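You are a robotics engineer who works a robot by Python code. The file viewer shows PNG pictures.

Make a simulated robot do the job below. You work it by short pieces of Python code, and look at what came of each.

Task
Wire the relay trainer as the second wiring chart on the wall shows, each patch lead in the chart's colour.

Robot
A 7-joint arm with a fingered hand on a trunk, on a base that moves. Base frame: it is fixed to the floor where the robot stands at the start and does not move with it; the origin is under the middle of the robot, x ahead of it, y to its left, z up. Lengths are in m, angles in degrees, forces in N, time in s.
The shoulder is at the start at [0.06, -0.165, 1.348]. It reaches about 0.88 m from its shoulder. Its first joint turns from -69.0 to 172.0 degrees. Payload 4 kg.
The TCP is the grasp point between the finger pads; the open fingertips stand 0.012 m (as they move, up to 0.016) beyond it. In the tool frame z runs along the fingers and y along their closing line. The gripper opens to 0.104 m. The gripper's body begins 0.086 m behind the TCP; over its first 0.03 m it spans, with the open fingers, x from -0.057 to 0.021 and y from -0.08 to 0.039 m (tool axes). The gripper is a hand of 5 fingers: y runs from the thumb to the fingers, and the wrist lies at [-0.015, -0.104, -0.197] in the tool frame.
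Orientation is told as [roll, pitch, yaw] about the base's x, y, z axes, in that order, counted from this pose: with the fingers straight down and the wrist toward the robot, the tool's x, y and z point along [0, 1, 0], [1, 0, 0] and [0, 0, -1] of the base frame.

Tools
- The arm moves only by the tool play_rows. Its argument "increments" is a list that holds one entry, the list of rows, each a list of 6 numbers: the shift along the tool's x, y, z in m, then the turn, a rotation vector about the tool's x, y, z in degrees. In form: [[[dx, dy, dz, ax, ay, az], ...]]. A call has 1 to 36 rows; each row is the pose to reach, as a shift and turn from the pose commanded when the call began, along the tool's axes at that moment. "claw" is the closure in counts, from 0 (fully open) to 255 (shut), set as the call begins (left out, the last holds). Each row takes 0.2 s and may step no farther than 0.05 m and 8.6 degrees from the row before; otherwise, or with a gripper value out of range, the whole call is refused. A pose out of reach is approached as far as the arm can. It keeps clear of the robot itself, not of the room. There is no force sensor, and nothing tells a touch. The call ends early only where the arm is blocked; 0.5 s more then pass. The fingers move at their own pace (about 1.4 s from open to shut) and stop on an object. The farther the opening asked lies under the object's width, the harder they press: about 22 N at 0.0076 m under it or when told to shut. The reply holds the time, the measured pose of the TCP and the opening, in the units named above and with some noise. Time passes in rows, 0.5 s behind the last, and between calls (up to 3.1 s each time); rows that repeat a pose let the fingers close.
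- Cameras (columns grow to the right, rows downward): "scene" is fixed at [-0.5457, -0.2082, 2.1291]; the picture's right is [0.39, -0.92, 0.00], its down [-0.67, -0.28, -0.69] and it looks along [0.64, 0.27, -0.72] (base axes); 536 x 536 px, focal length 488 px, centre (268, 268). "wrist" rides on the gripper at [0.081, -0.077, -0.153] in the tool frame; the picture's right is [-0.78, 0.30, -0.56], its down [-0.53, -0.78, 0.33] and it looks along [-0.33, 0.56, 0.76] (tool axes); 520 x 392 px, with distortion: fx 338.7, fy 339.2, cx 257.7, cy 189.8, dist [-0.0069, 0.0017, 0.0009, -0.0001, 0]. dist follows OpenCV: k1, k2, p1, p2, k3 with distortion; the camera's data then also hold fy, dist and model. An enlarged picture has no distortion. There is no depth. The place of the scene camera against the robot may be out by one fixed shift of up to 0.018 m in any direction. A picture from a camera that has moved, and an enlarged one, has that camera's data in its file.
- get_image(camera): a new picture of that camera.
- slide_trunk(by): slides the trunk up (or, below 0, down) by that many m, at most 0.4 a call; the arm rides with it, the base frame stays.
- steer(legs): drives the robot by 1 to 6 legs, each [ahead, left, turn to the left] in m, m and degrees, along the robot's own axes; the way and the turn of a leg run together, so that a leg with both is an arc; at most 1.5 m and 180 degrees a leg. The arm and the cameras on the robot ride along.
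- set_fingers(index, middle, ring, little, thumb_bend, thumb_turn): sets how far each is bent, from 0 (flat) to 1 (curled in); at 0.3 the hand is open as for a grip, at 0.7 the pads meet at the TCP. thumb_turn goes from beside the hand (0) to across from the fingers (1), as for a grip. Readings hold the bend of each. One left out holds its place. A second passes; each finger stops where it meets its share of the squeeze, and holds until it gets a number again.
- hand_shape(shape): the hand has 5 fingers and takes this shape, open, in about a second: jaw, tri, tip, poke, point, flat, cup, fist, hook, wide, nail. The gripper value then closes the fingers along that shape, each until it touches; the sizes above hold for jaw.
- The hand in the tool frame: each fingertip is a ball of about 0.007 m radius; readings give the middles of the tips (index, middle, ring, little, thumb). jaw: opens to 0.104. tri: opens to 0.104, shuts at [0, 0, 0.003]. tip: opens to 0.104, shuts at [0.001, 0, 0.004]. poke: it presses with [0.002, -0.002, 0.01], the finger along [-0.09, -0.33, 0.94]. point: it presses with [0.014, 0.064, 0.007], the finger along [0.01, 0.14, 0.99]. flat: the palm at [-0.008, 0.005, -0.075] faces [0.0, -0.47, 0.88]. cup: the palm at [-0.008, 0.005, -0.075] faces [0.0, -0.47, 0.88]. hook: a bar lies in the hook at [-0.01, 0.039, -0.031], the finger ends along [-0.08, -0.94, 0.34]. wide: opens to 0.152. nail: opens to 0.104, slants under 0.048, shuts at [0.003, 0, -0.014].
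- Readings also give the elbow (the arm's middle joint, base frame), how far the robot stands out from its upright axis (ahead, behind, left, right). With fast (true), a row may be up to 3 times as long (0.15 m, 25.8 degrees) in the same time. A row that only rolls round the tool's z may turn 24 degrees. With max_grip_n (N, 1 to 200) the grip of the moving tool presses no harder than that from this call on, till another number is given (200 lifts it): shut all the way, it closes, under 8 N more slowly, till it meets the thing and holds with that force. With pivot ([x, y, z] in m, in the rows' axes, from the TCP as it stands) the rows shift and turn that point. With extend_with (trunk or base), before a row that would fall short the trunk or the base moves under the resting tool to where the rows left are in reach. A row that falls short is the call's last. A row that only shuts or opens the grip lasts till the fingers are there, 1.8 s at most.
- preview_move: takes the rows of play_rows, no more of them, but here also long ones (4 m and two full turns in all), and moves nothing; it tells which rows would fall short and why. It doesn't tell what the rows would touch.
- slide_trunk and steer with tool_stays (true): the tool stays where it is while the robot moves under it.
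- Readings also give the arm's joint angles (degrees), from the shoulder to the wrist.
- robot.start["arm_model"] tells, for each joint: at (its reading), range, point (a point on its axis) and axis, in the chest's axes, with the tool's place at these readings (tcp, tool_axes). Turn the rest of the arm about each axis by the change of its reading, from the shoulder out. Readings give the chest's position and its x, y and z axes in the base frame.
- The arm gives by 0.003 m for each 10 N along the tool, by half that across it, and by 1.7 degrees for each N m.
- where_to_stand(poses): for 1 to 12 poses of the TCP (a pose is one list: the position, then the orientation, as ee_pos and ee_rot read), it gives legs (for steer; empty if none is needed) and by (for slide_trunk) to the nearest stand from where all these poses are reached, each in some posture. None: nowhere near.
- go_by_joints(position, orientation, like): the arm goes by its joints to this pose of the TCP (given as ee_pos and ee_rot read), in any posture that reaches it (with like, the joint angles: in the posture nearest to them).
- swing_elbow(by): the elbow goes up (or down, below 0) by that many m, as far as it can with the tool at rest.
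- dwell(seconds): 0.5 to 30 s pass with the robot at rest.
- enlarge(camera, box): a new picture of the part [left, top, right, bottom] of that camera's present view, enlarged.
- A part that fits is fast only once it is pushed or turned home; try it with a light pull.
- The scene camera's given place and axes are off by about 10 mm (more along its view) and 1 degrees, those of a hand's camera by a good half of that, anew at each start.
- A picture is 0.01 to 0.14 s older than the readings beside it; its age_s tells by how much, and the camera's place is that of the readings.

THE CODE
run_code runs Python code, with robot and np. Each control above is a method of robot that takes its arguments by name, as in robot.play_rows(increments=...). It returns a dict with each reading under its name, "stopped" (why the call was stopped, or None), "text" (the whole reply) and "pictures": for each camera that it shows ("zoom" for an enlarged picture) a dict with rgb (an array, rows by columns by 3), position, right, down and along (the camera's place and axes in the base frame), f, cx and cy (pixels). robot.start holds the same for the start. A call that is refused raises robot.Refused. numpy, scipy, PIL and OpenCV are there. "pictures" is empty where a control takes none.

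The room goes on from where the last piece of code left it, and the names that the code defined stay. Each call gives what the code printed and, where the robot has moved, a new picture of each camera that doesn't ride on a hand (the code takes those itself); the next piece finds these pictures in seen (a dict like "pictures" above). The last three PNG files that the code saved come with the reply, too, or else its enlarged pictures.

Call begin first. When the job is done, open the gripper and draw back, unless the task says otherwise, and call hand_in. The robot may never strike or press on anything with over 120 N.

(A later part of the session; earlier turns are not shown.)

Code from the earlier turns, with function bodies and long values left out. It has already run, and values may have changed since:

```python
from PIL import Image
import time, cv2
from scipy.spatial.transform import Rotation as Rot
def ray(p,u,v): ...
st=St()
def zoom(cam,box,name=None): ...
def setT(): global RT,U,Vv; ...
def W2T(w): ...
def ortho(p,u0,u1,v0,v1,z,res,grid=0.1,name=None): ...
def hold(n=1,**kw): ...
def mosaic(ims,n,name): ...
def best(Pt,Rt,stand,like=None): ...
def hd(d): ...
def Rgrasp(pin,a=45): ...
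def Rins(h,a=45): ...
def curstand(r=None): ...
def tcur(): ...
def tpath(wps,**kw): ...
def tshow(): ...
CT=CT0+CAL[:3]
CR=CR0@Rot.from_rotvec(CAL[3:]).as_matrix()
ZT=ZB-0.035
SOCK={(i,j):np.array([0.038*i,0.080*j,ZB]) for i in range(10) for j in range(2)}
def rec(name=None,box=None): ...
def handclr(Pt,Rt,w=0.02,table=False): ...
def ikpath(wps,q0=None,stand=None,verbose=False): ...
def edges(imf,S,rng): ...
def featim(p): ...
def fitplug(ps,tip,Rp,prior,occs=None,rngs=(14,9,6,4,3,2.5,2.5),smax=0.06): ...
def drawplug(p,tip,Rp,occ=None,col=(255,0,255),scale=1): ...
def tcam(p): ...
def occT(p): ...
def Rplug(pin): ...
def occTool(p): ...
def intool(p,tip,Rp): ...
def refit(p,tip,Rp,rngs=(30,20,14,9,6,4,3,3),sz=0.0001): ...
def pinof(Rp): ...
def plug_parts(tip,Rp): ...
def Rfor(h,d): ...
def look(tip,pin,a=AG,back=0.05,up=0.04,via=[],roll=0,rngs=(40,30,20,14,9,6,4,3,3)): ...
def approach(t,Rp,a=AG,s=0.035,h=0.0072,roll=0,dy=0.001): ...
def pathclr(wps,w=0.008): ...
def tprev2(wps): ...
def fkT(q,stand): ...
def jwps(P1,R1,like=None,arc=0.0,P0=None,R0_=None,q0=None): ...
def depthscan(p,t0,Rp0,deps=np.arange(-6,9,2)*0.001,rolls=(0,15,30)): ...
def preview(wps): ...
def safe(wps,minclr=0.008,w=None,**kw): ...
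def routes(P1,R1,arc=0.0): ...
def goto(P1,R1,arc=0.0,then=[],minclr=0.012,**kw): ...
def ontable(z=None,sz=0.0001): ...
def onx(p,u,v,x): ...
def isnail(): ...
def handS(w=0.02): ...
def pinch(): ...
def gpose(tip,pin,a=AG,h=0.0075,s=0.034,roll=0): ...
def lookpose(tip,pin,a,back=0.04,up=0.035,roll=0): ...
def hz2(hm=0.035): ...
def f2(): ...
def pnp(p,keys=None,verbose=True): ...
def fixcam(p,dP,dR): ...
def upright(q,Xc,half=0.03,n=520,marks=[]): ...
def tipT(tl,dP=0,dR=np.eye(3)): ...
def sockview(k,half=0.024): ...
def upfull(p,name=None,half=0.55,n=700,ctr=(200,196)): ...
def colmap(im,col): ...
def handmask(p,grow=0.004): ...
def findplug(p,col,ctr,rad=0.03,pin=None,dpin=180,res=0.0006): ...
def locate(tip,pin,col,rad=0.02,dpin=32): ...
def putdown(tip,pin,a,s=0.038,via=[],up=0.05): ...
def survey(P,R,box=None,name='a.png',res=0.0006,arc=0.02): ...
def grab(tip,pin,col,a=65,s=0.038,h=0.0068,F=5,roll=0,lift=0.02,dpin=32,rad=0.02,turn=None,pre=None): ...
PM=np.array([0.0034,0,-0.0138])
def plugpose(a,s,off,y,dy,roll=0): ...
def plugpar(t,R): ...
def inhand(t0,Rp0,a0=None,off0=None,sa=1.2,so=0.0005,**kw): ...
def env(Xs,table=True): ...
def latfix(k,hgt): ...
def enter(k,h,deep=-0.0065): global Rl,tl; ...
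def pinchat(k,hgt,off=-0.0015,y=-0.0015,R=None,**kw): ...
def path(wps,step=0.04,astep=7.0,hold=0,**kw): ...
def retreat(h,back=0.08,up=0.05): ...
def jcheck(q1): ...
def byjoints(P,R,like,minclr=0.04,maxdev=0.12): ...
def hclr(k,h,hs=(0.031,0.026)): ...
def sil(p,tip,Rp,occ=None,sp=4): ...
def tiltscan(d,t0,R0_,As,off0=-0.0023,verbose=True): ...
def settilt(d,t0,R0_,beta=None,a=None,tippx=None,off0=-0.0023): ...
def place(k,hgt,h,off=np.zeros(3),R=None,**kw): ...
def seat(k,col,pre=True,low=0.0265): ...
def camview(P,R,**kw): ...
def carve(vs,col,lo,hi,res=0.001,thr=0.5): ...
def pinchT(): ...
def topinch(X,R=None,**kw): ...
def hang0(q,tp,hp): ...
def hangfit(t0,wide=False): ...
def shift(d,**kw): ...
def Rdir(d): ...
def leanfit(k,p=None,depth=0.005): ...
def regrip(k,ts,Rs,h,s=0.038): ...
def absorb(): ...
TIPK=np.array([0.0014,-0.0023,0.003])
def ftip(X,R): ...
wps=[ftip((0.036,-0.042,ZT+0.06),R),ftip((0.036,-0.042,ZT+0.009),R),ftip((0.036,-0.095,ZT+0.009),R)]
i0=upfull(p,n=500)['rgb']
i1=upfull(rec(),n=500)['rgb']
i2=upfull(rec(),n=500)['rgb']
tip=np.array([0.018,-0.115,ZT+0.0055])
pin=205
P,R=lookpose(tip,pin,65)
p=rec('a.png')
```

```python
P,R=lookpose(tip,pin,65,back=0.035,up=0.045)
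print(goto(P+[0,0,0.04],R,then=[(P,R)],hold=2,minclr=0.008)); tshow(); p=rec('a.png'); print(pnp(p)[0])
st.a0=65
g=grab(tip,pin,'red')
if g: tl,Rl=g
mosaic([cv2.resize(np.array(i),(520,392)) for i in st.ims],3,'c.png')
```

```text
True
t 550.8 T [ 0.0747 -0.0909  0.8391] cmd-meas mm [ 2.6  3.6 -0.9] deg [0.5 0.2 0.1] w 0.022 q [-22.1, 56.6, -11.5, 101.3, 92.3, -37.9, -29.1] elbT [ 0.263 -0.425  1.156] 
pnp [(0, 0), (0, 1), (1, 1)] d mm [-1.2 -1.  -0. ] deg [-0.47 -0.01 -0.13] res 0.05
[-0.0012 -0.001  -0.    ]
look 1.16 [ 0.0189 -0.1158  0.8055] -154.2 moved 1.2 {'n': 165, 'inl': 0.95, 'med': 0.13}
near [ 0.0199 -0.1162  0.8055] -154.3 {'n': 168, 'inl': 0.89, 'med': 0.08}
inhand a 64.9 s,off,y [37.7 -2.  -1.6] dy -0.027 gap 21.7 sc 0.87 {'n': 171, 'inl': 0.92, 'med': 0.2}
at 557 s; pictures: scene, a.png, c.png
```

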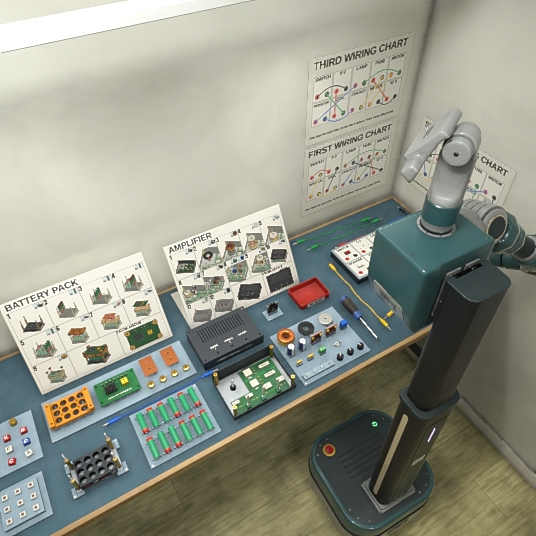

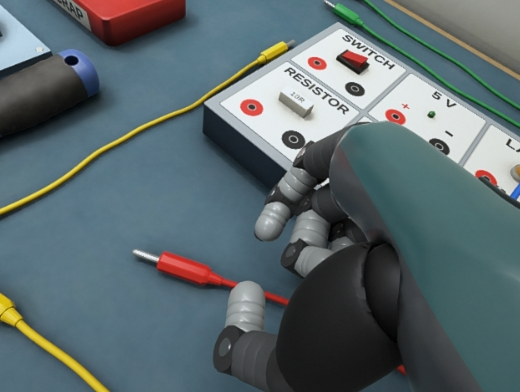

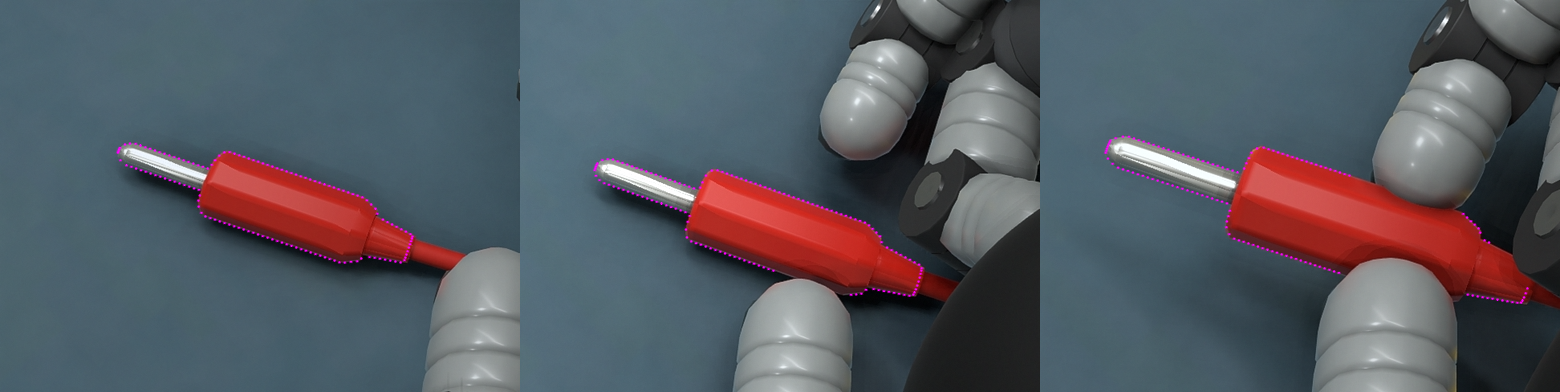

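```python
K=(8,0); H=48
P0,R0c=tcur()
print(safe([(P0+[0.02,0,0.05],R0c)],step=0.02))
R1=Rfor(35,Rl[:,2]); P1=np.array([0.17,-0.10,0.87])-R1@tl
print(goto(P1,R1,step=0.02,astep=6,hold=1)); tshow(); i0=upfull(rec(),n=520)['rgb']
tl,Rl,im=inhand(tl,Rl)
R2=Rfor(H,Rl[:,2]); 
print(safe([(np.array([0.27,-0.06,0.885])-R2@tl,R2),(SOCK[K]+[0,0,0.038]-R2@tl,R2)],step=0.02,hold=2)); tshow()
p=rec('a.png'); st.dP,st.dR=pnp(p); i1=upfull(p,n=520)['rgb']; tl,Rl,im2=inhand(tl,Rl)
mosaic([i0,i1],2,'b.png'); mosaic([np.array(im),np.array(im2)],2,'c.png'); print(hclr(K,H))
```

```text
True
True
t 563.6 T [ 0.1755 -0.0943  0.9052] cmd-meas mm [ 3.4  2.5 -0.3] deg [ 0.2 -0.2  0.2] w 0.007 q [-44.8, 11.1, 13.0, 119.8, -32.0, -9.7, -21.4] elbT [ 0.046 -0.584  1.09 ] 
inhand a 65.7 s,off,y [38.1 -2.1 -1.5] dy -0.015 gap 21.7 sc 0.79 {'n': 169, 'inl': 0.84, 'med': 0.33}
True
t 566.2 T [0.308  0.0079 0.9083] cmd-meas mm [2.8 1.9 0.3] deg [ 0.3 -0.2  0.5] w 0.007 q [-33.0, 44.4, 11.6, 96.2, -18.0, 3.1, -10.3] elbT [ 0.223 -0.484  1.126] 
pnp [(5, 1), (6, 0), (6, 1), (7, 0), (7, 1), (8, 0)] d mm [-0.7  1.2 -0.6] deg [-0.35  0.12 -0.35] res 0.11
inhand a 65.7 s,off,y [38.1 -2.2 -1.5] dy -0.039 gap 21.7 sc 0.59 {'n': 160, 'inl': 0.72, 'med': 0.4}
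[15.  18.  17.3]
at 566 s; pictures: scene, a.png, b.png, c.png
```

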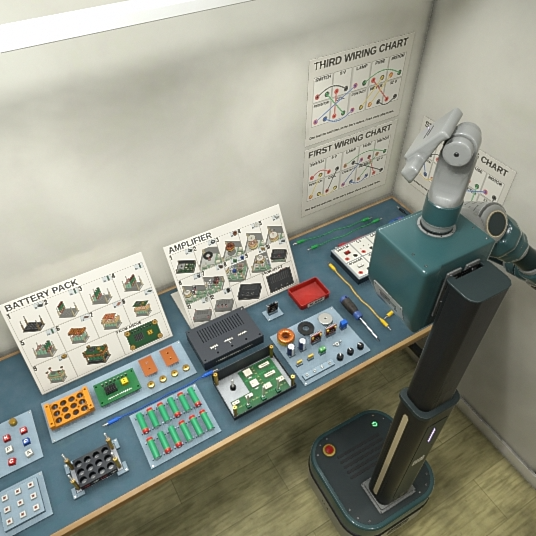

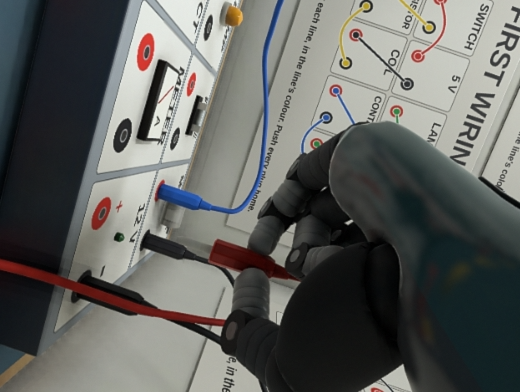

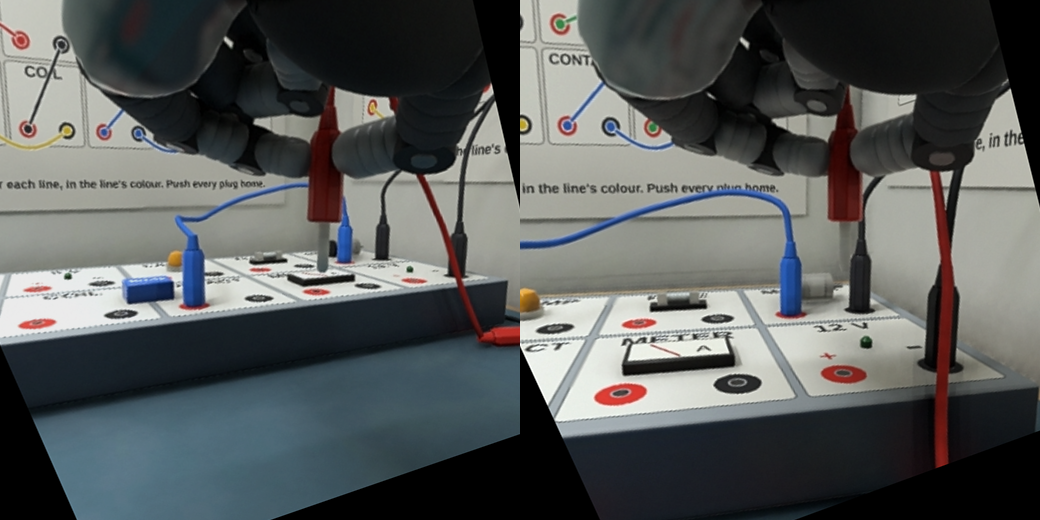

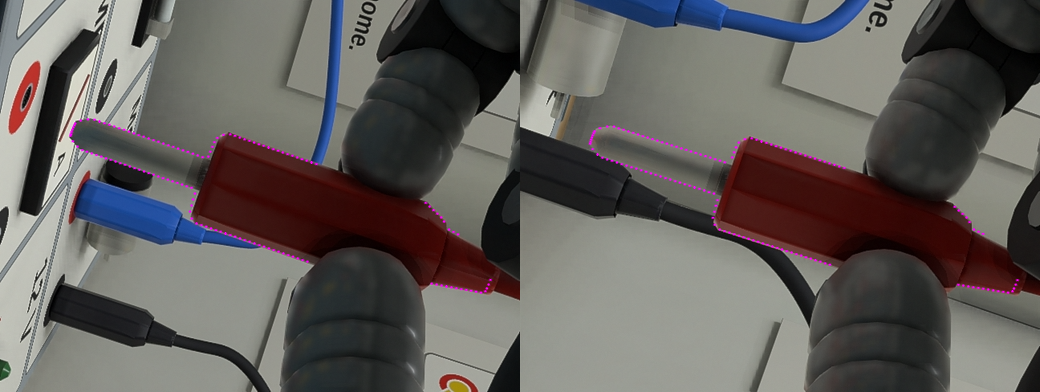

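```python
ims=enter(K,H); mosaic(ims,3,'c.png')
```

```text
pnp [(5, 1), (6, 0), (6, 1), (7, 0), (7, 1), (8, 0)] d mm [-0.9  0.2 -0.5] deg [-0.22 -0.23 -0.2 ] res 0.05
inhand a 65.7 s,off,y [37.9 -2.2 -1.7] dy -0.045 gap 21.7 sc 0.83 {'n': 171, 'inl': 0.85, 'med': 0.2}
latfix mm [-0.69  0.38  0.59]
t 572.1 T [0.3101 0.0077 0.8642] cmd-meas mm [ 2.   1.7 -0.4] deg [ 0.4 -0.1  0.1] w 0.0074 q [-27.6, 38.4, 10.2, 86.6, -19.9, 11.7, -13.6] elbT [ 0.196 -0.471  1.095]
at 572 s; pictures: scene, c.png
```

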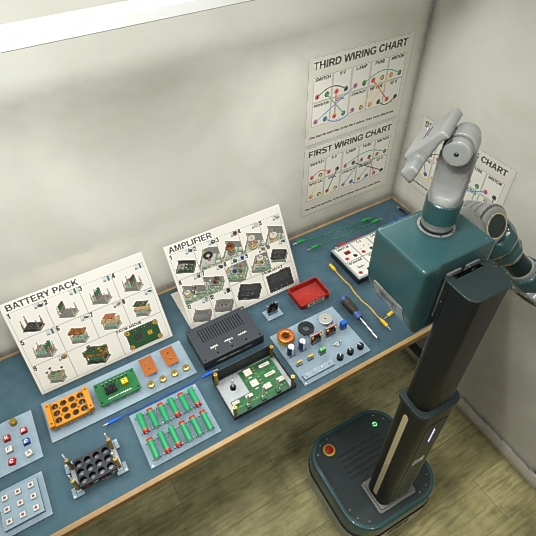

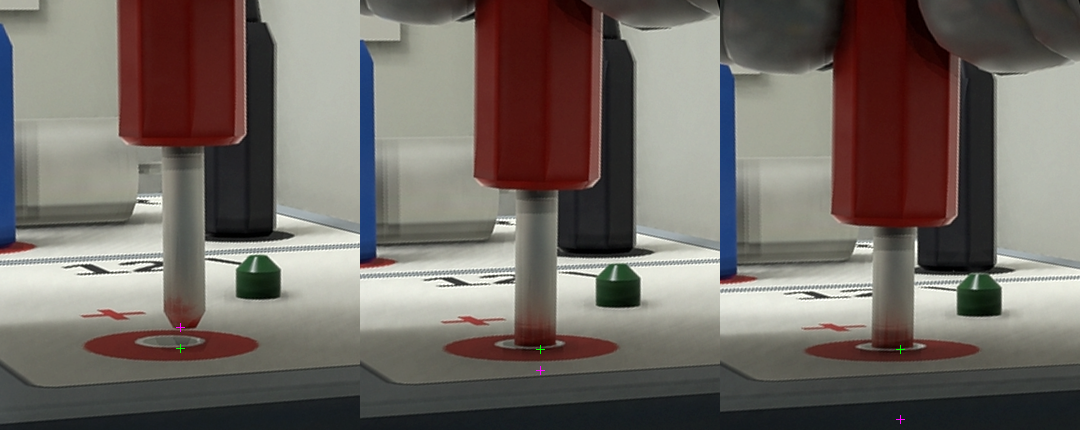

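```python
st.dP=st.dP+0.0005*hd(H-50)*1.0
ims=seat(K,'red'); mosaic(ims,4,'c.png')
```

```text
0.0 [0.77, 0.97, 0.99, 1.0, 0.5, 1.0] [[3.8, 3.0, -14.3], [-8.0, -2.8, -54.0], [-25.3, -6.8, -61.4], [2.1, -7.2, -15.5]]
t 581.5 T [0.309  0.0074 0.8697] cmd-meas mm [  3.3   2.4 -10.7] deg [-0.1 -0.1 -0.2] w 0.0 q [-27.2, 38.5, 10.2, 86.4, -19.8, 12.1, -13.6] elbT [ 0.2   -0.471  1.098]
at 584 s; pictures: scene, c.png
```

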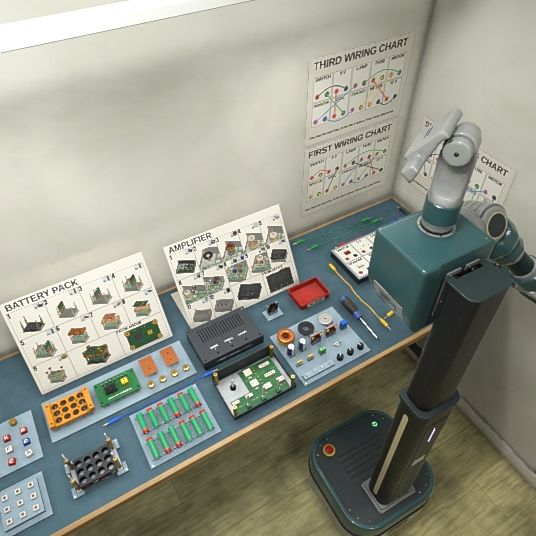

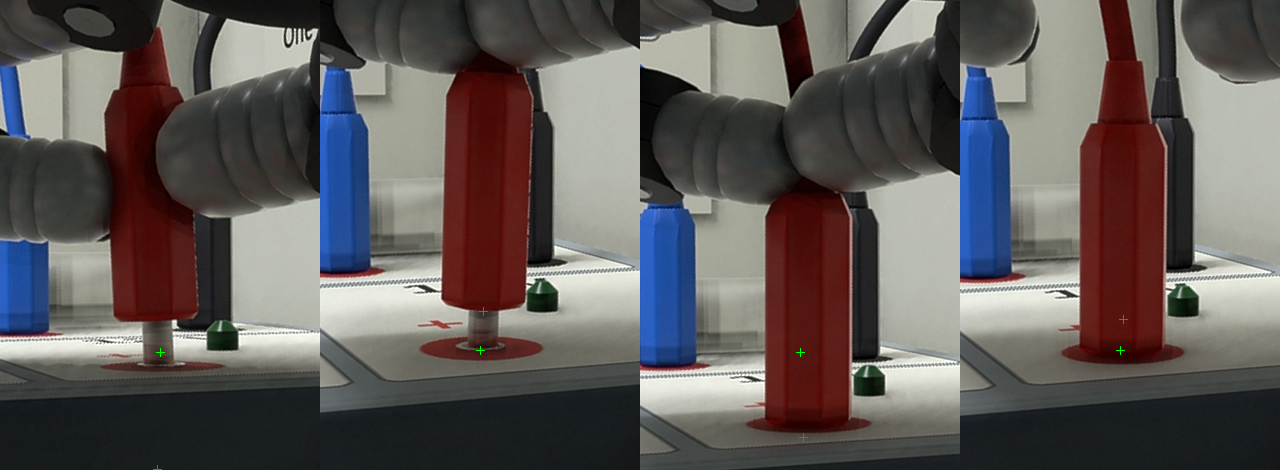

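```python
retreat(H); tshow(); p=rec(); upfull(p,'c.png')
R=Rgrasp(90,90)
for Pq,Rq in [((0.15,0.02,1.0),Rgrasp(90,90)),((0.15,0.05,1.0),Rins(70,25)),((0.12,0.10,0.98),Rins(60,20))]:
    print(Pq,best(np.array(Pq),Rq,curstand(),like=np.array(st.last['joint angles'])), (Rq@CR)[:,2], Pq+Rq@CT)
```

```text
t 586.6 T [ 0.2545 -0.052   0.924 ] cmd-meas mm [4.2 2.3 0.5] deg [ 0.4 -0.2  0.1] w 0.021 q [-45.5, 35.6, 18.0, 109.7, -19.7, 2.6, -13.5] elbT [ 0.181 -0.548  1.133] 
(0.15, 0.02, 1.0) {'q': array([  92.1804,   58.4185, -119.363 ,  112.5184, -120.4844,   95.4979,  -31.4125]), 'el': array([ 0.2686, -0.1757,  1.3394]), 'mar': np.float64(19.502109887079087), 'cl': np.float64(0.10842503416045313), 'sc': np.float64(4.133856034586621)} [ 0.5617 -0.3324 -0.7576] [0.0864 0.0924 1.1454]
(0.15, 0.05, 1.0) {'q': array([  0.1395,  34.998 ,  17.6483, 107.4639,  66.908 , -82.1863, -79.2063]), 'el': array([ 0.1844, -0.3472,  1.0671]), 'mar': np.float64(32.8136901930897), 'cl': np.float64(0.17277525955347744), 'sc': np.float64(21.422102338432)} [-0.3153  0.7761 -0.5461] [ 0.1663 -0.0911  1.1012]
(0.12, 0.1, 0.98) {'q': array([  9.0644,  34.4632,   4.939 , 101.4802,  58.1106, -76.3244, -63.7977]), 'el': array([ 0.1792, -0.3032,  1.0693]), 'mar': np.float64(38.675576860287606), 'cl': np.float64(0.19784411602173696), 'sc': np.float64(21.479560111952164)} [-0.2007  0.7758 -0.5982] [ 0.1162 -0.0337  1.0919]
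at 587 s; pictures: scene, c.png
```

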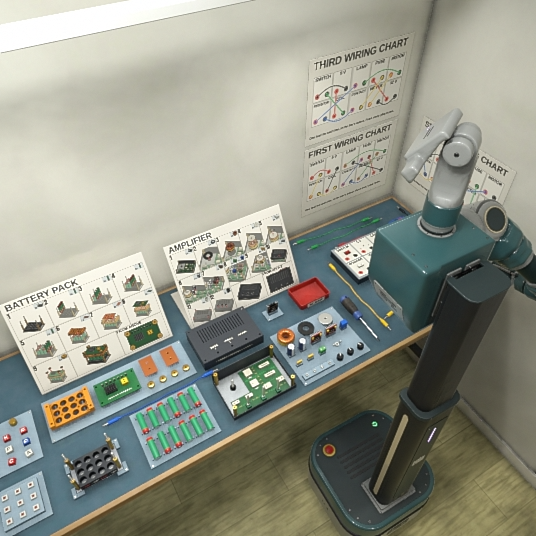

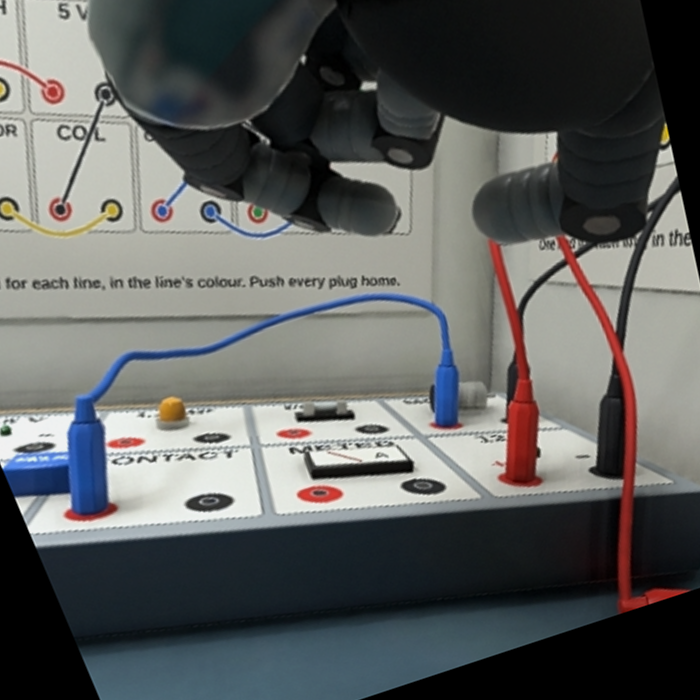

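```python
P0,R0c=tcur(); print(safe([(np.array([0.16,-0.07,0.97]),R0c)],step=0.03))
p=survey(np.array([0.06,0.12,0.98]),Rins(40,10),box=(-0.2,0.42,0.0,0.34),res=0.0006); tshow(); print(pnp(p)[0])
```

```text
True
t 591.0 T [0.0575 0.1175 0.9789] cmd-meas mm [2.5 2.5 1.1] deg [ 0.3  0.1 -0.1] w 0.021 q [21.3, 47.0, -24.8, 104.3, 52.3, -63.6, -17.2] elbT [ 0.23  -0.268  1.126] 
pnp [(0, 1), (1, 1), (2, 1)] d mm [-1.2 -0.2 -1.6] deg [0.03 0.1  0.19] res 0.05
[-0.0012 -0.0002 -0.0016]
at 591 s; pictures: scene, a.png, b.png
```

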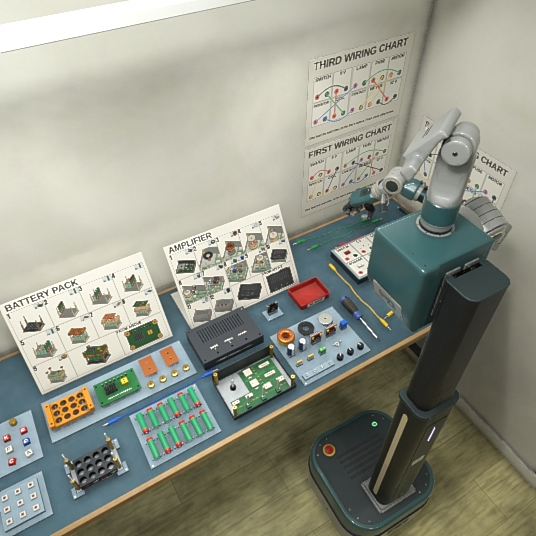

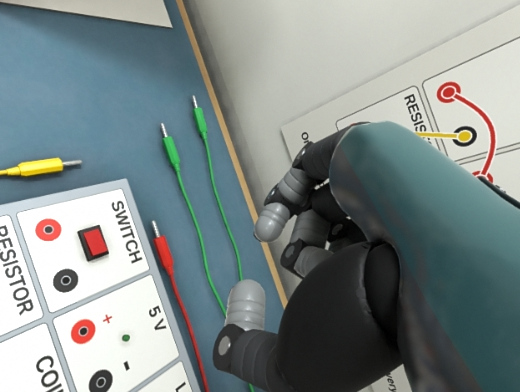

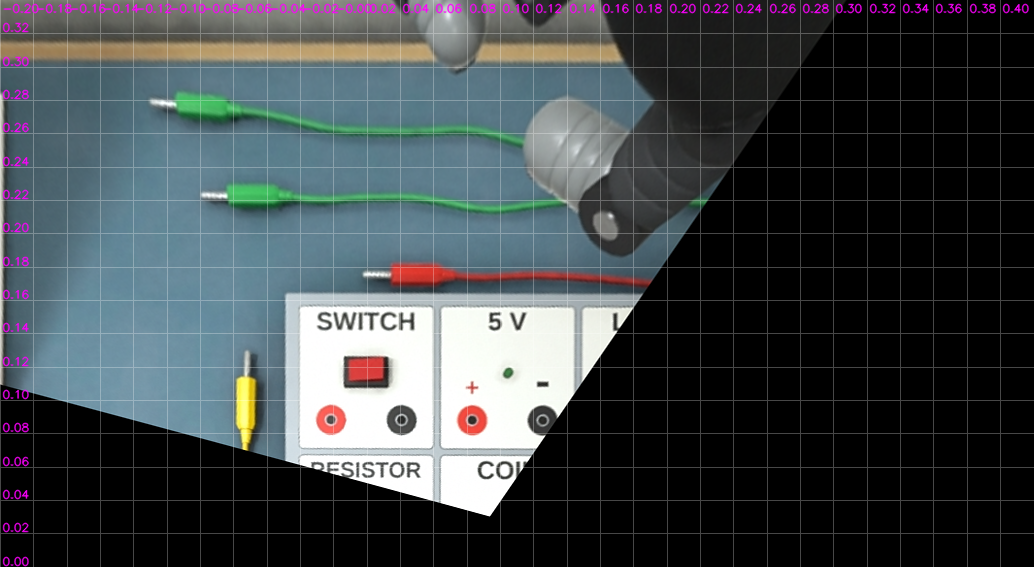

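```python
def showims(): mosaic([cv2.resize(np.array(i),(520,392)) for i in st.ims],3,'c.png')
tip=np.array([-0.080,0.222,ZT+0.0055]); pin=180
P,R=lookpose(tip,pin,65,back=0.035,up=0.04); print(handclr(P,R,0.022).min(), handclr(*gpose(tip,pin,65,0.0068,0.038),0.022).min())
print(goto(P+[0,0,0.05],R,then=[(P,R)],hold=2,minclr=0.008)); tshow(); p=rec('a.png')
st.a0=65
g=grab(tip,pin,'green',h=0.0078)
if g: tl,Rl=g
showims()
```

```text
0.029729849914929544 0.017056325110589146
True
t 593.8 T [-0.0158  0.2189  0.8321] cmd-meas mm [1.2 3.1 1.1] deg [ 0.6  0.2 -0.1] w 0.021 q [27.3, 19.7, -20.0, 60.9, 49.5, -45.0, 2.8] elbT [ 0.101 -0.202  1.062] 
look 1.2 [-0.0795  0.2221  0.8055] 179.4 moved 1.3 {'n': 164, 'inl': 0.91, 'med': 0.13}
near [-0.0789  0.2213  0.8056] 179.4 {'n': 161, 'inl': 0.86, 'med': 0.12}
inhand a 64.5 s,off,y [38.1 -2.  -2.4] dy -0.022 gap 22.7 sc 0.74 {'n': 174, 'inl': 0.86, 'med': 0.36}
at 600 s; pictures: scene, a.png, c.png
```

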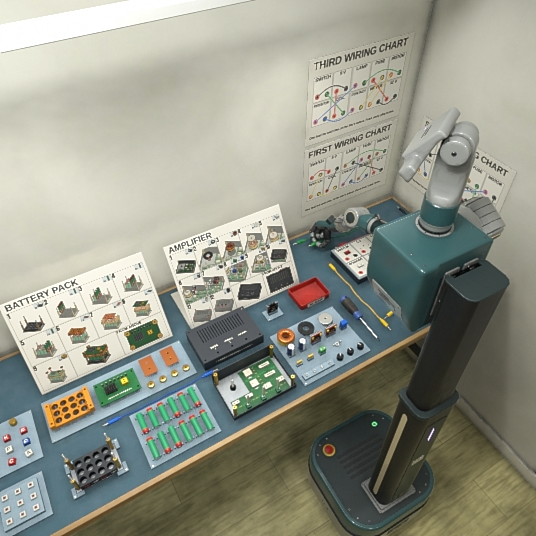

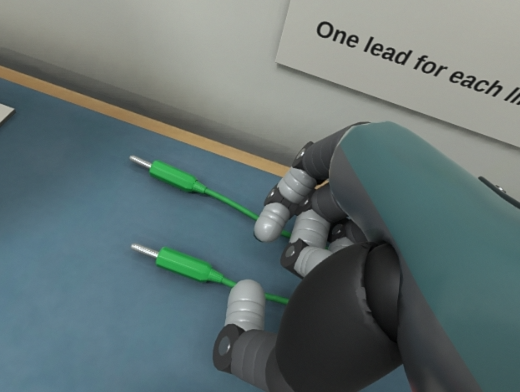

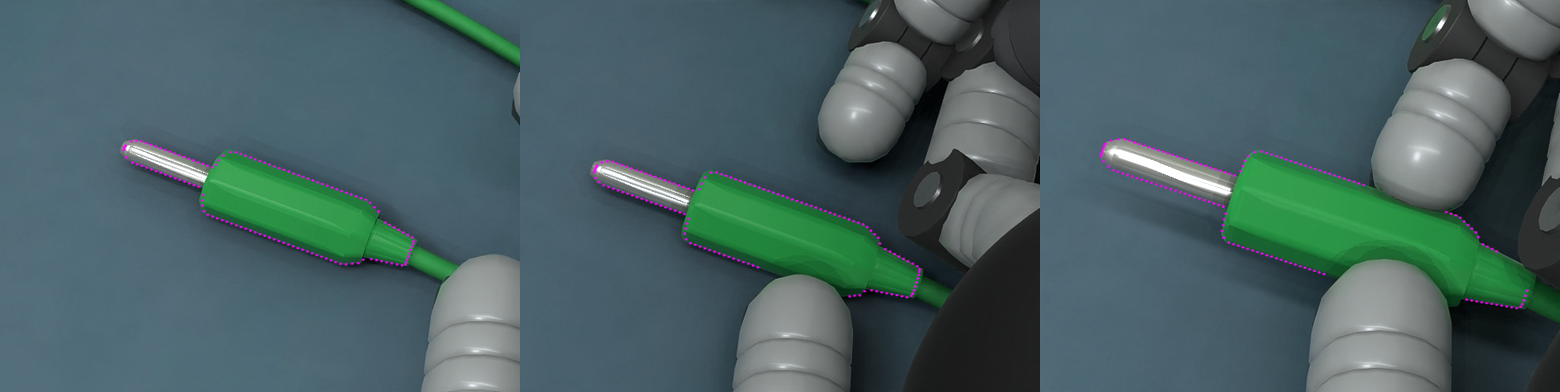

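```python
def pk(X,R): return (np.array(X,float)-st.dP-R@PM,R)
def Rpitch(pin,t,a=65):
    # plug pointing along heading pin, dipped by t degrees
    return Rot.from_rotvec(hd(pin+90)*np.radians(t)).as_matrix()@Rgrasp(pin,a)
print(np.round(Rpitch(180,90)-Rins(0,65),3))
wps=[pk((-0.03,0.22,0.87),Rpitch(180,5)),pk((0.0,0.215,0.95),Rpitch(185,35)),pk((0.03,0.20,1.03),Rpitch(195,65)),pk((0.04,0.18,1.10),Rpitch(205,90))]
print(safe(wps,step=0.02,astep=5,hold=3)); tshow()
p=rec(); upfull(p,'a.png'); tl,Rl,im=inhand(tl,Rl); Image.fromarray(np.array(im)).save('b.png'); zoom('scene',[290,140,440,290],'c.png')
```

```text
[[-0.  0. -0.]
 [ 0.  0. -0.]
 [ 0. -0. -0.]]
True
t 605.4 T [0.0521 0.1849 1.0951] cmd-meas mm [1.6 0.4 2.1] deg [ 0.4 -0.1  0.1] w 0.007 q [38.7, 36.6, -51.7, 110.9, -14.6, -85.4, -1.4] elbT [ 0.181 -0.181  1.128] 
inhand a 64.8 s,off,y [38.1 -2.4 -3.7] dy -0.001 gap 21.9 sc 0.32 {'n': 110, 'inl': 0.53, 'med': 0.91}
at 607 s; pictures: scene, a.png, b.png, c.png
```

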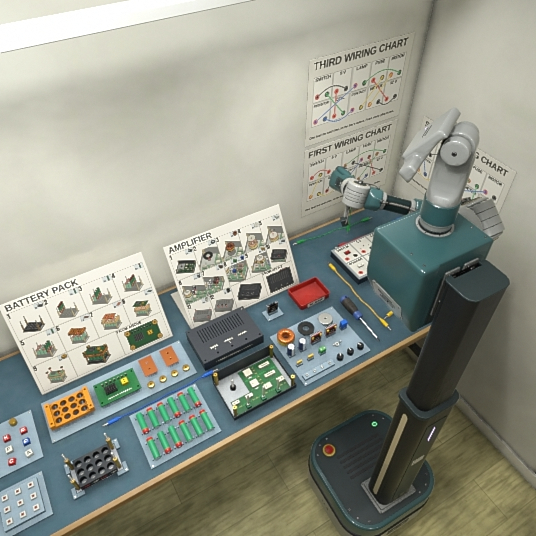

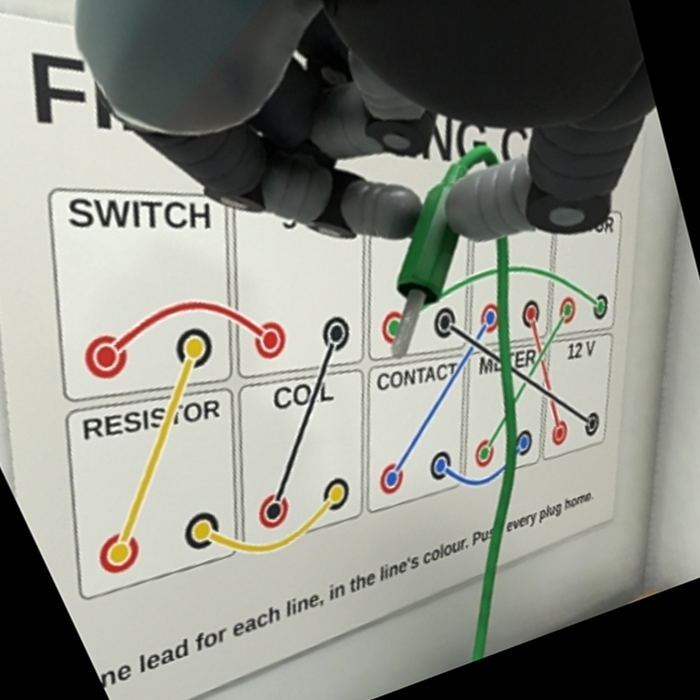

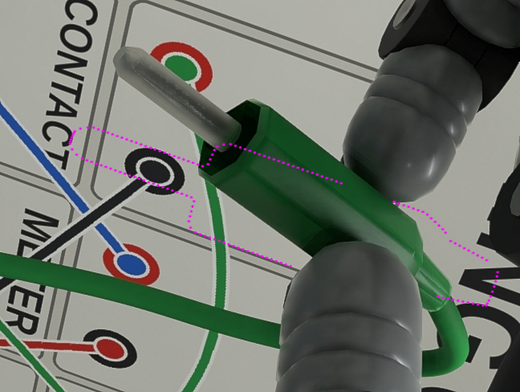

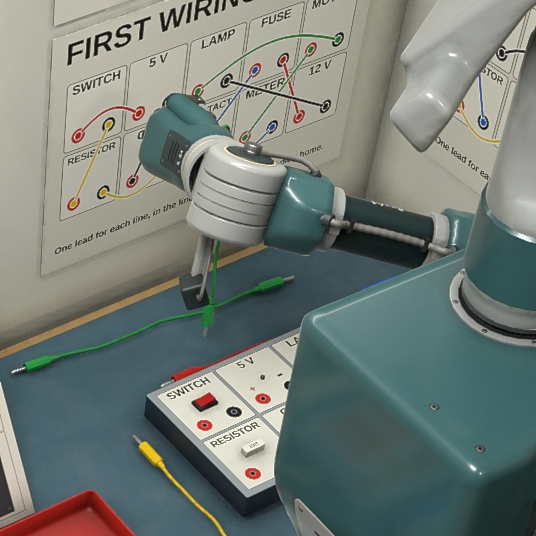

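```python
z=zoom('scene',[290,140,440,290]); o,d=ray(z,206,337); 
for zz in (0.80,0.83,0.86,0.89): print(zz,W2T(o+d*(zz-o[2])/d[2]))
print(pinchT(),curstand())
q0=np.array(st.last['joint angles'])
for X in [(0.07,0.10,1.14),(0.07,-0.0,1.14),(0.08,-0.07,1.14),(0.2,-0.11,1.10),(0.25,-0.11,1.05)]:
    for h in (0,25,50,75,100):
        for t in (90,70):
            b=best(*pk(X,Rpitch(h+180,t)),curstand())
            if b is not None and b['sc']>5: print(X,h,t,np.round(b['q']),round(b['sc']))
```

```text
0.8 [0.1366 0.2102 0.8   ]
0.83 [0.1134 0.1857 0.83  ]
0.86 [0.0902 0.1612 0.86  ]
0.89 [0.0671 0.1367 0.89  ]
[0.04   0.1801 1.1   ] (np.float64(-0.17696794103283556), np.float64(-0.41529475374387537), np.float64(88.71536019091103), np.float64(1.3406))
(0.07, 0.1, 1.14) 0 90 [ 20.   6. -19. 117. 130.  94. 151.] 21
(0.07, 0.1, 1.14) 0 70 [ 111.   45. -126.  121.   43.  -93.   65.] 21
(0.07, 0.1, 1.14) 25 90 [ 106.   50. -131.  130.   12.  -91.   47.] 14
(0.07, 0.1, 1.14) 25 70 [ 111.   60. -126.  129.   28.  -73.   45.] 15
(0.07, 0.1, 1.14) 50 90 [ 106.   70. -132.  133.   -5.  -59.   31.] 11
(0.07, 0.1, 1.14) 50 70 [ 110.   74. -124.  129.   29.  -45.   17.] 15
(0.07, 0.1, 1.14) 75 90 [  97.   85. -119.  127.   -4.  -17.   13.] 17
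(0.07, 0.1, 1.14) 75 70 [  90.   82. -101.  121.   73.  -26.  -45.] 23
(0.07, 0.1, 1.14) 100 90 [   6.   76.  -16.  112.  128.  -30. -134.] 30
(0.07, 0.1, 1.14) 100 70 [  62.   80.  -69.  108.  123.  -41. -109.] 30
(0.07, -0.0, 1.14) 0 90 [   9.   14.  -25.  136.  -52. -105.  -28.] 8
(0.07, -0.0, 1.14) 75 70 [-46.  75.  38. 138.  71. -37. -52.] 6
(0.07, -0.0, 1.14) 100 90 [ -49.   68.   37.  128.  125.  -33. -135.] 16
(0.07, -0.0, 1.14) 100 70 [ -38.   77.   33.  125.  115.  -46. -104.] 19
(0.08, -0.07, 1.14) 100 90 [ 148.   37.  136.  134. -105.  -70.  103.] 10
(0.08, -0.07, 1.14) 100 70 [ -54.   63.   52.  133.  113.  -55. -107.] 11
(0.2, -0.11, 1.1) 75 90 [ -48.   25.   56.  129.  106.  -56. -131.] 15
(0.2, -0.11, 1.1) 75 70 [ -46.   36.   58.  129.   98.  -67. -104.] 15
(0.2, -0.11, 1.1) 100 90 [ 27. 116. -83. 114.  26.  54. -41.] 30
(0.2, -0.11, 1.1) 100 70 [ 34. 118. -76. 116.  -2.  46.   1.] 28
(0.25, -0.11, 1.05) 25 90 [147.  69. 138. 138. -40. -84.  75.] 6
(0.25, -0.11, 1.05) 25 70 [143.  48. 135. 138. -39. -67. 109.] 6
(0.25, -0.11, 1.05) 50 90 [149.  62. 124. 129. -71. -75.  90.] 15
(0.25, -0.11, 1.05) 50 70 [153.  51. 123. 129. -75. -57. 115.] 15
(0.25, -0.11, 1.05) 75 90 [ -36.   20.   56.  115.  103.  -69. -140.] 29
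(0.25, -0.11, 1.05) 75 70 [ -33.   30.   56.  116.   94.  -79. -115.] 28
(0.25, -0.11, 1.05) 100 90 [-34.  35.  52. 100. -63.  87.  26.] 27
(0.25, -0.11, 1.05) 100 70 [ -36.   45.   50.  103.  111.  -88. -135.] 24
at 607 s; pictures: 843_zoom.png
```

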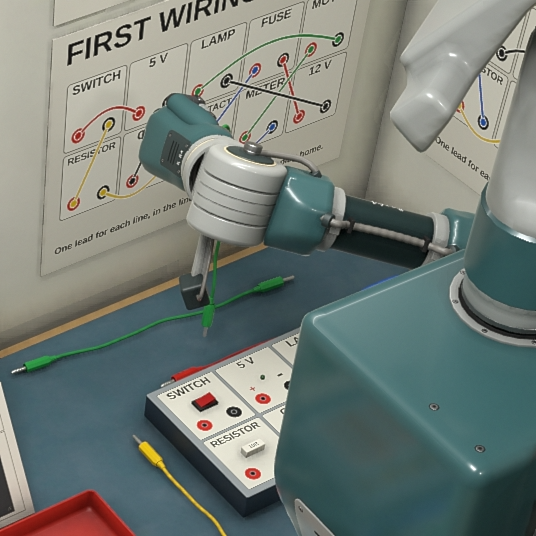

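```python
wps=[pk((0.05,0.15,1.125),Rpitch(235,90)),pk((0.06,0.08,1.125),Rpitch(270,90)),pk((0.07,0.0,1.12),Rpitch(285,90)),pk((0.09,-0.08,1.115),Rpitch(285,90)),pk((0.17,-0.13,1.10),Rpitch(280,90)),pk((0.25,-0.14,1.08),Rpitch(265,90))]
print(preview(wps),pathclr(wps))
try: print(ikpath(wps,verbose=True))
except Exception as e: print(e)
```

```text
every row is in reach 0.040628093795792575
('ok', array([  62.,  122., -112.,  113.,   17.,   46.,  -32.]), 15, np.float64(0.041))
at 607 s; pictures: scene
```

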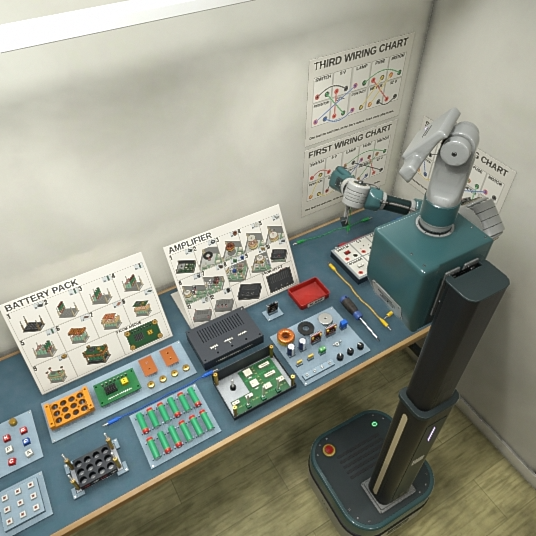

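```python
tpath(wps[:4],step=0.015,astep=4,hold=2); tshow(); i0=upfull(rec(),n=520)['rgb']
tpath(wps[4:5]+[pk((0.235,-0.14,1.08),Rpitch(262,90))],step=0.015,astep=4,hold=3); tshow(); i1=upfull(rec(),n=520)['rgb']; mosaic([i0,i1],2,'c.png'); f2()
```

```text
t 615.5 T [ 0.084  -0.0688  1.1116] cmd-meas mm [3.5 1.7 0.6] deg [ 0.2 -0.1  0.3] w 0.0069 q [-41.3, 40.6, 41.8, 130.6, 114.5, -62.8, -135.6] elbT [ 0.214 -0.522  1.145] 
t 619.5 T [ 0.2349 -0.1276  1.0767] cmd-meas mm [3.1 0.9 0.5] deg [ 0.3 -0.1  0.1] w 0.0069 q [-45.4, 24.2, 59.2, 119.7, 113.8, -69.5, -141.7] elbT [ 0.133 -0.576  1.12 ] 
0.0069 [0.75, 0.97, 0.99, 1.0, 0.5, 1.0] [[5.2, 9.1, -13.7], [-10.2, -2.9, -52.9], [-24.2, -6.1, -61.2], [2.4, -12.6, -15.3]]
at 620 s; pictures: scene, c.png
```

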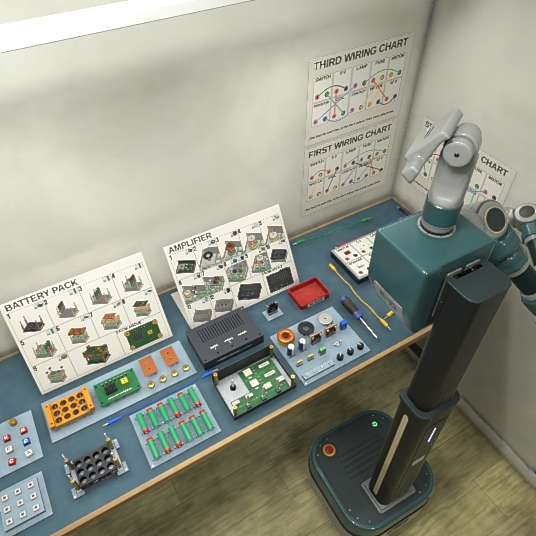

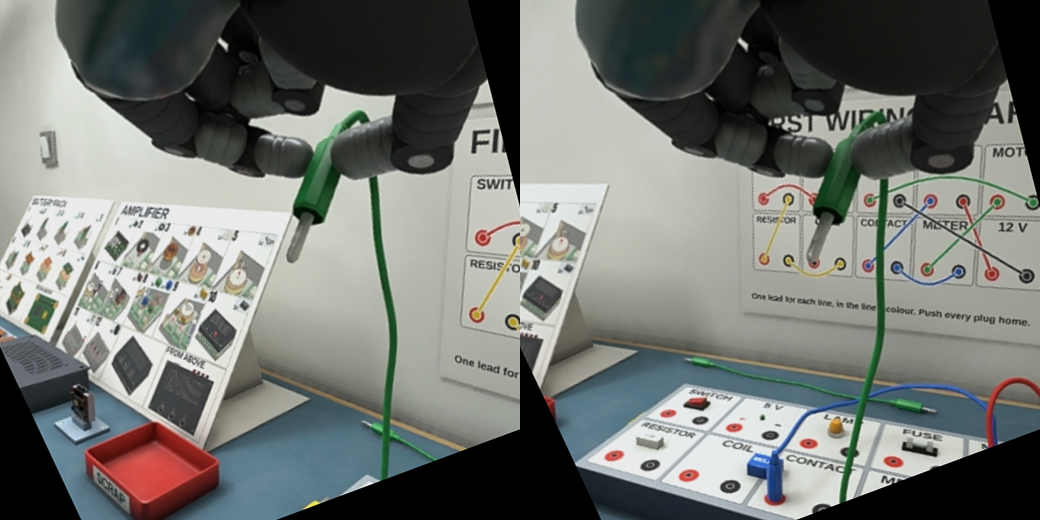

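```python
wps=[pk((0.235,-0.15,1.05),Rpitch(258,90)),pk((0.20,-0.15,1.015),Rpitch(250,80)),pk((0.14,-0.135,0.97),Rpitch(235,55)),pk((0.08,-0.12,0.91),Rpitch(215,25)),pk((0.035,-0.112,0.86),Rpitch(198,-5)),pk((0.015,-0.11,0.825),Rpitch(190,-20))]
print(preview(wps),pathclr(wps),ikpath(wps))
if safe(wps,step=0.015,astep=4,hold=2):
    tshow(); p=rec('a.png'); hz2(0.05); print(pnp(p)[0])
```

```text
every row is in reach 0.03063329433929632 ('ok', array([-25.,  21.,  13.,  95.,  84., -60., -30.]), 11, np.float64(0.028))
t 631.4 T [ 0.0075 -0.1146  0.8129] cmd-meas mm [ 1.4  2.7 -0.1] deg [0.3 0.1 0.3] w 0.0064 q [-23.4, 11.5, 20.1, 96.3, 75.7, -69.4, -31.6] elbT [ 0.057 -0.478  1.031] 
pnp [(0, 0), (0, 1), (1, 0), (1, 1), (2, 0), (2, 1)] d mm [-1.4 -0.1 -0.3] deg [-0.28 -0.02 -0.21] res 0.06
[-0.0014 -0.0001 -0.0003]
at 632 s; pictures: scene, a.png
```

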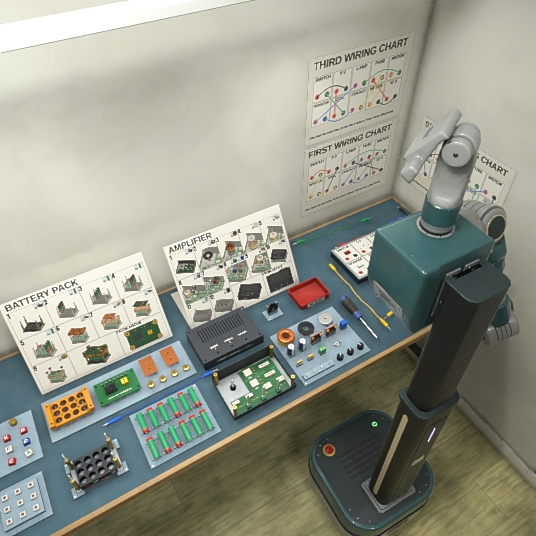

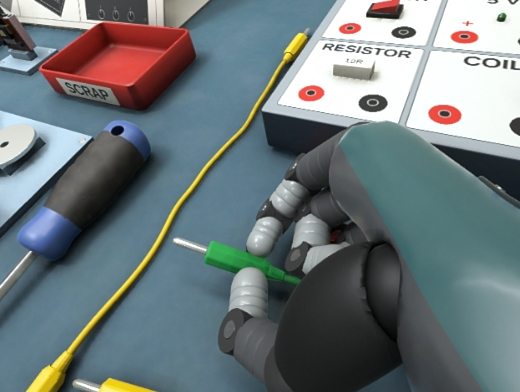

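```python
R=Rgrasp(190,72); tpath([pk((0.015,-0.11,0.82),R),pk((0.015,-0.11,0.8095),R)],step=0.005,hold=1); hold(3,claw=200,max_grip_n=12)
tpath([pk((0.015,-0.11,0.85),R)],step=0.015)
tip=np.array([-0.022,-0.117,ZT+0.0055]); pin=190
P,R=lookpose(tip,pin,65,back=0.035,up=0.045); safe([(P,R)],hold=2); p=rec('a.png')
g=grab(tip,pin,'green',F=11)
if g: tl,Rl=g
f2(); showims()
```

```text
look 1.09 [-0.0205 -0.1226  0.8055] -172.2 moved 1.0 {'n': 164, 'inl': 0.96, 'med': 0.09}
near [-0.0209 -0.1219  0.8056] -172.1 {'n': 171, 'inl': 0.95, 'med': 0.13}
inhand a 64.6 s,off,y [37.6 -2.  -2.2] dy -0.014 gap 20.2 sc 0.85 {'n': 169, 'inl': 0.99, 'med': 0.14}
0.0064 [0.75, 0.99, 1.0, 1.0, 0.5, 1.0] [[3.9, 8.1, -14.0], [-8.7, -3.4, -56.6], [-24.5, -5.0, -64.1], [2.8, -12.0, -15.0]]
at 643 s; pictures: scene, a.png, c.png
```

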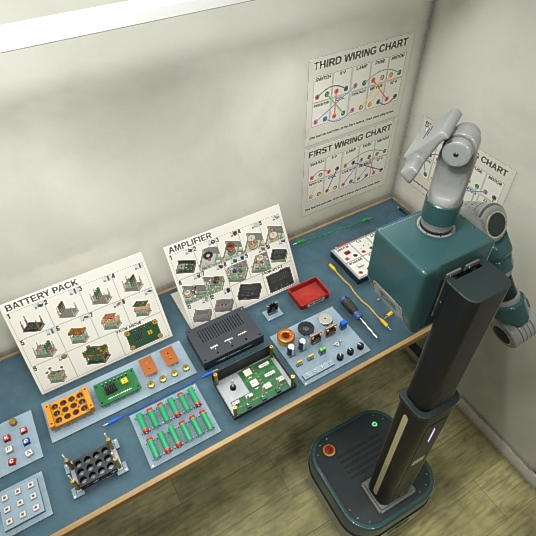

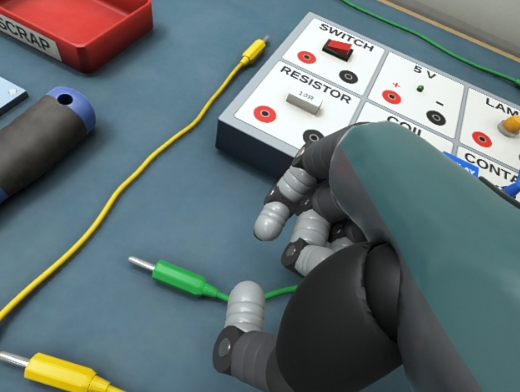

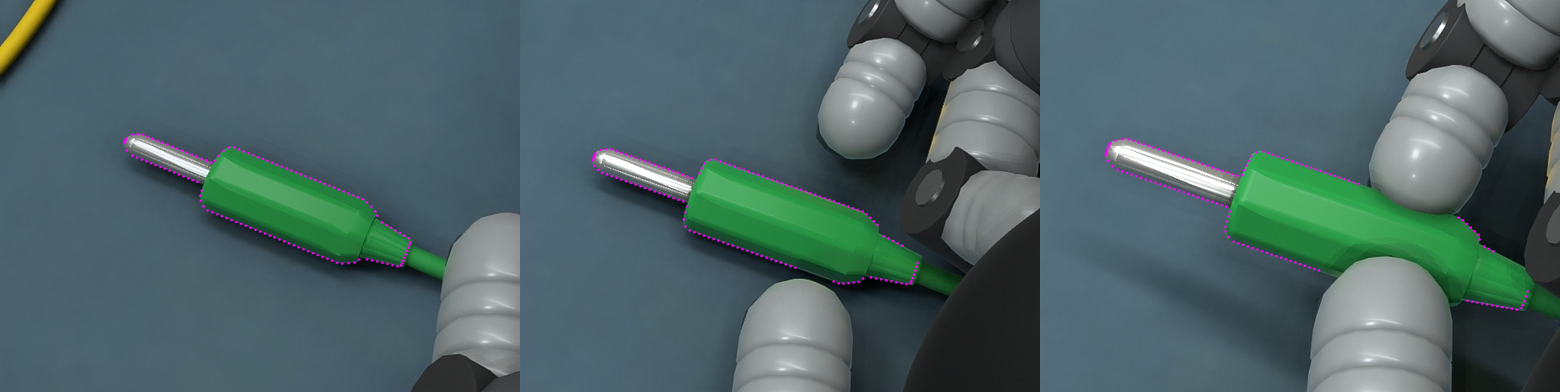

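```python
K=(7,0); H=45; print([(h,hclr(K,h)) for h in (30,40,50)])
P0,R0c=tcur()
print(safe([(P0+[0.03,0,0.04],R0c)],step=0.02))
R1=Rfor(35,Rl[:,2]); P1=np.array([0.14,-0.11,0.865])-R1@tl
print(goto(P1,R1,step=0.02,astep=6,hold=1)); tshow(); i0=upfull(rec(),n=520)['rgb']
tl,Rl,im=inhand(tl,Rl)
R2=Rfor(H,Rl[:,2]); 
print(safe([(np.array([0.235,-0.06,0.88])-R2@tl,R2),(SOCK[K]+[0,0,0.038]-R2@tl,R2)],step=0.02,hold=2)); tshow()
p=rec('a.png'); st.dP,st.dR=pnp(p); i1=upfull(p,n=520)['rgb']; tl,Rl,im2=inhand(tl,Rl)
mosaic([i0,i1],2,'b.png'); mosaic([np.array(im),np.array(im2)],2,'c.png'); print(hclr(K,H))
```

```text
[(30, array([15.4, 23.4, 22.4])), (40, array([15.5, 20.9, 20.1])), (50, array([14.1, 17.4, 16.8]))]
True
True
t 649.2 T [ 0.1448 -0.104   0.901 ] cmd-meas mm [ 3.7  2.7 -1.3] deg [ 0.5 -0.   0.4] w 0.0062 q [-45.0, 3.3, 12.2, 121.2, -20.7, -8.8, -40.4] elbT [ 0.005 -0.59   1.088] 
inhand a 65.6 s,off,y [37.6 -2.5 -2.2] dy -0.02 gap 21.8 sc 0.76 {'n': 175, 'inl': 0.79, 'med': 0.44}
True
t 652.5 T [0.2691 0.0069 0.9066] cmd-meas mm [3.3 2.8 1.5] deg [ 0.3 -0.2  0.2] w 0.0062 q [-32.1, 37.7, 10.8, 102.2, -5.4, -3.9, -28.5] elbT [ 0.191 -0.495  1.108] 
pnp [(4, 1), (5, 0), (5, 1), (6, 1), (7, 0), (7, 1)] d mm [-1.1 -0.3 -1.4] deg [-0.17  0.1  -0.1 ] res 0.08
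inhand a 65.9 s,off,y [37.6 -2.2 -2.4] dy -0.025 gap 21.8 sc 0.66 {'n': 177, 'inl': 0.68, 'med': 0.44}
[15.8 19.2 18.5]
at 652 s; pictures: scene, a.png, b.png, c.png
```

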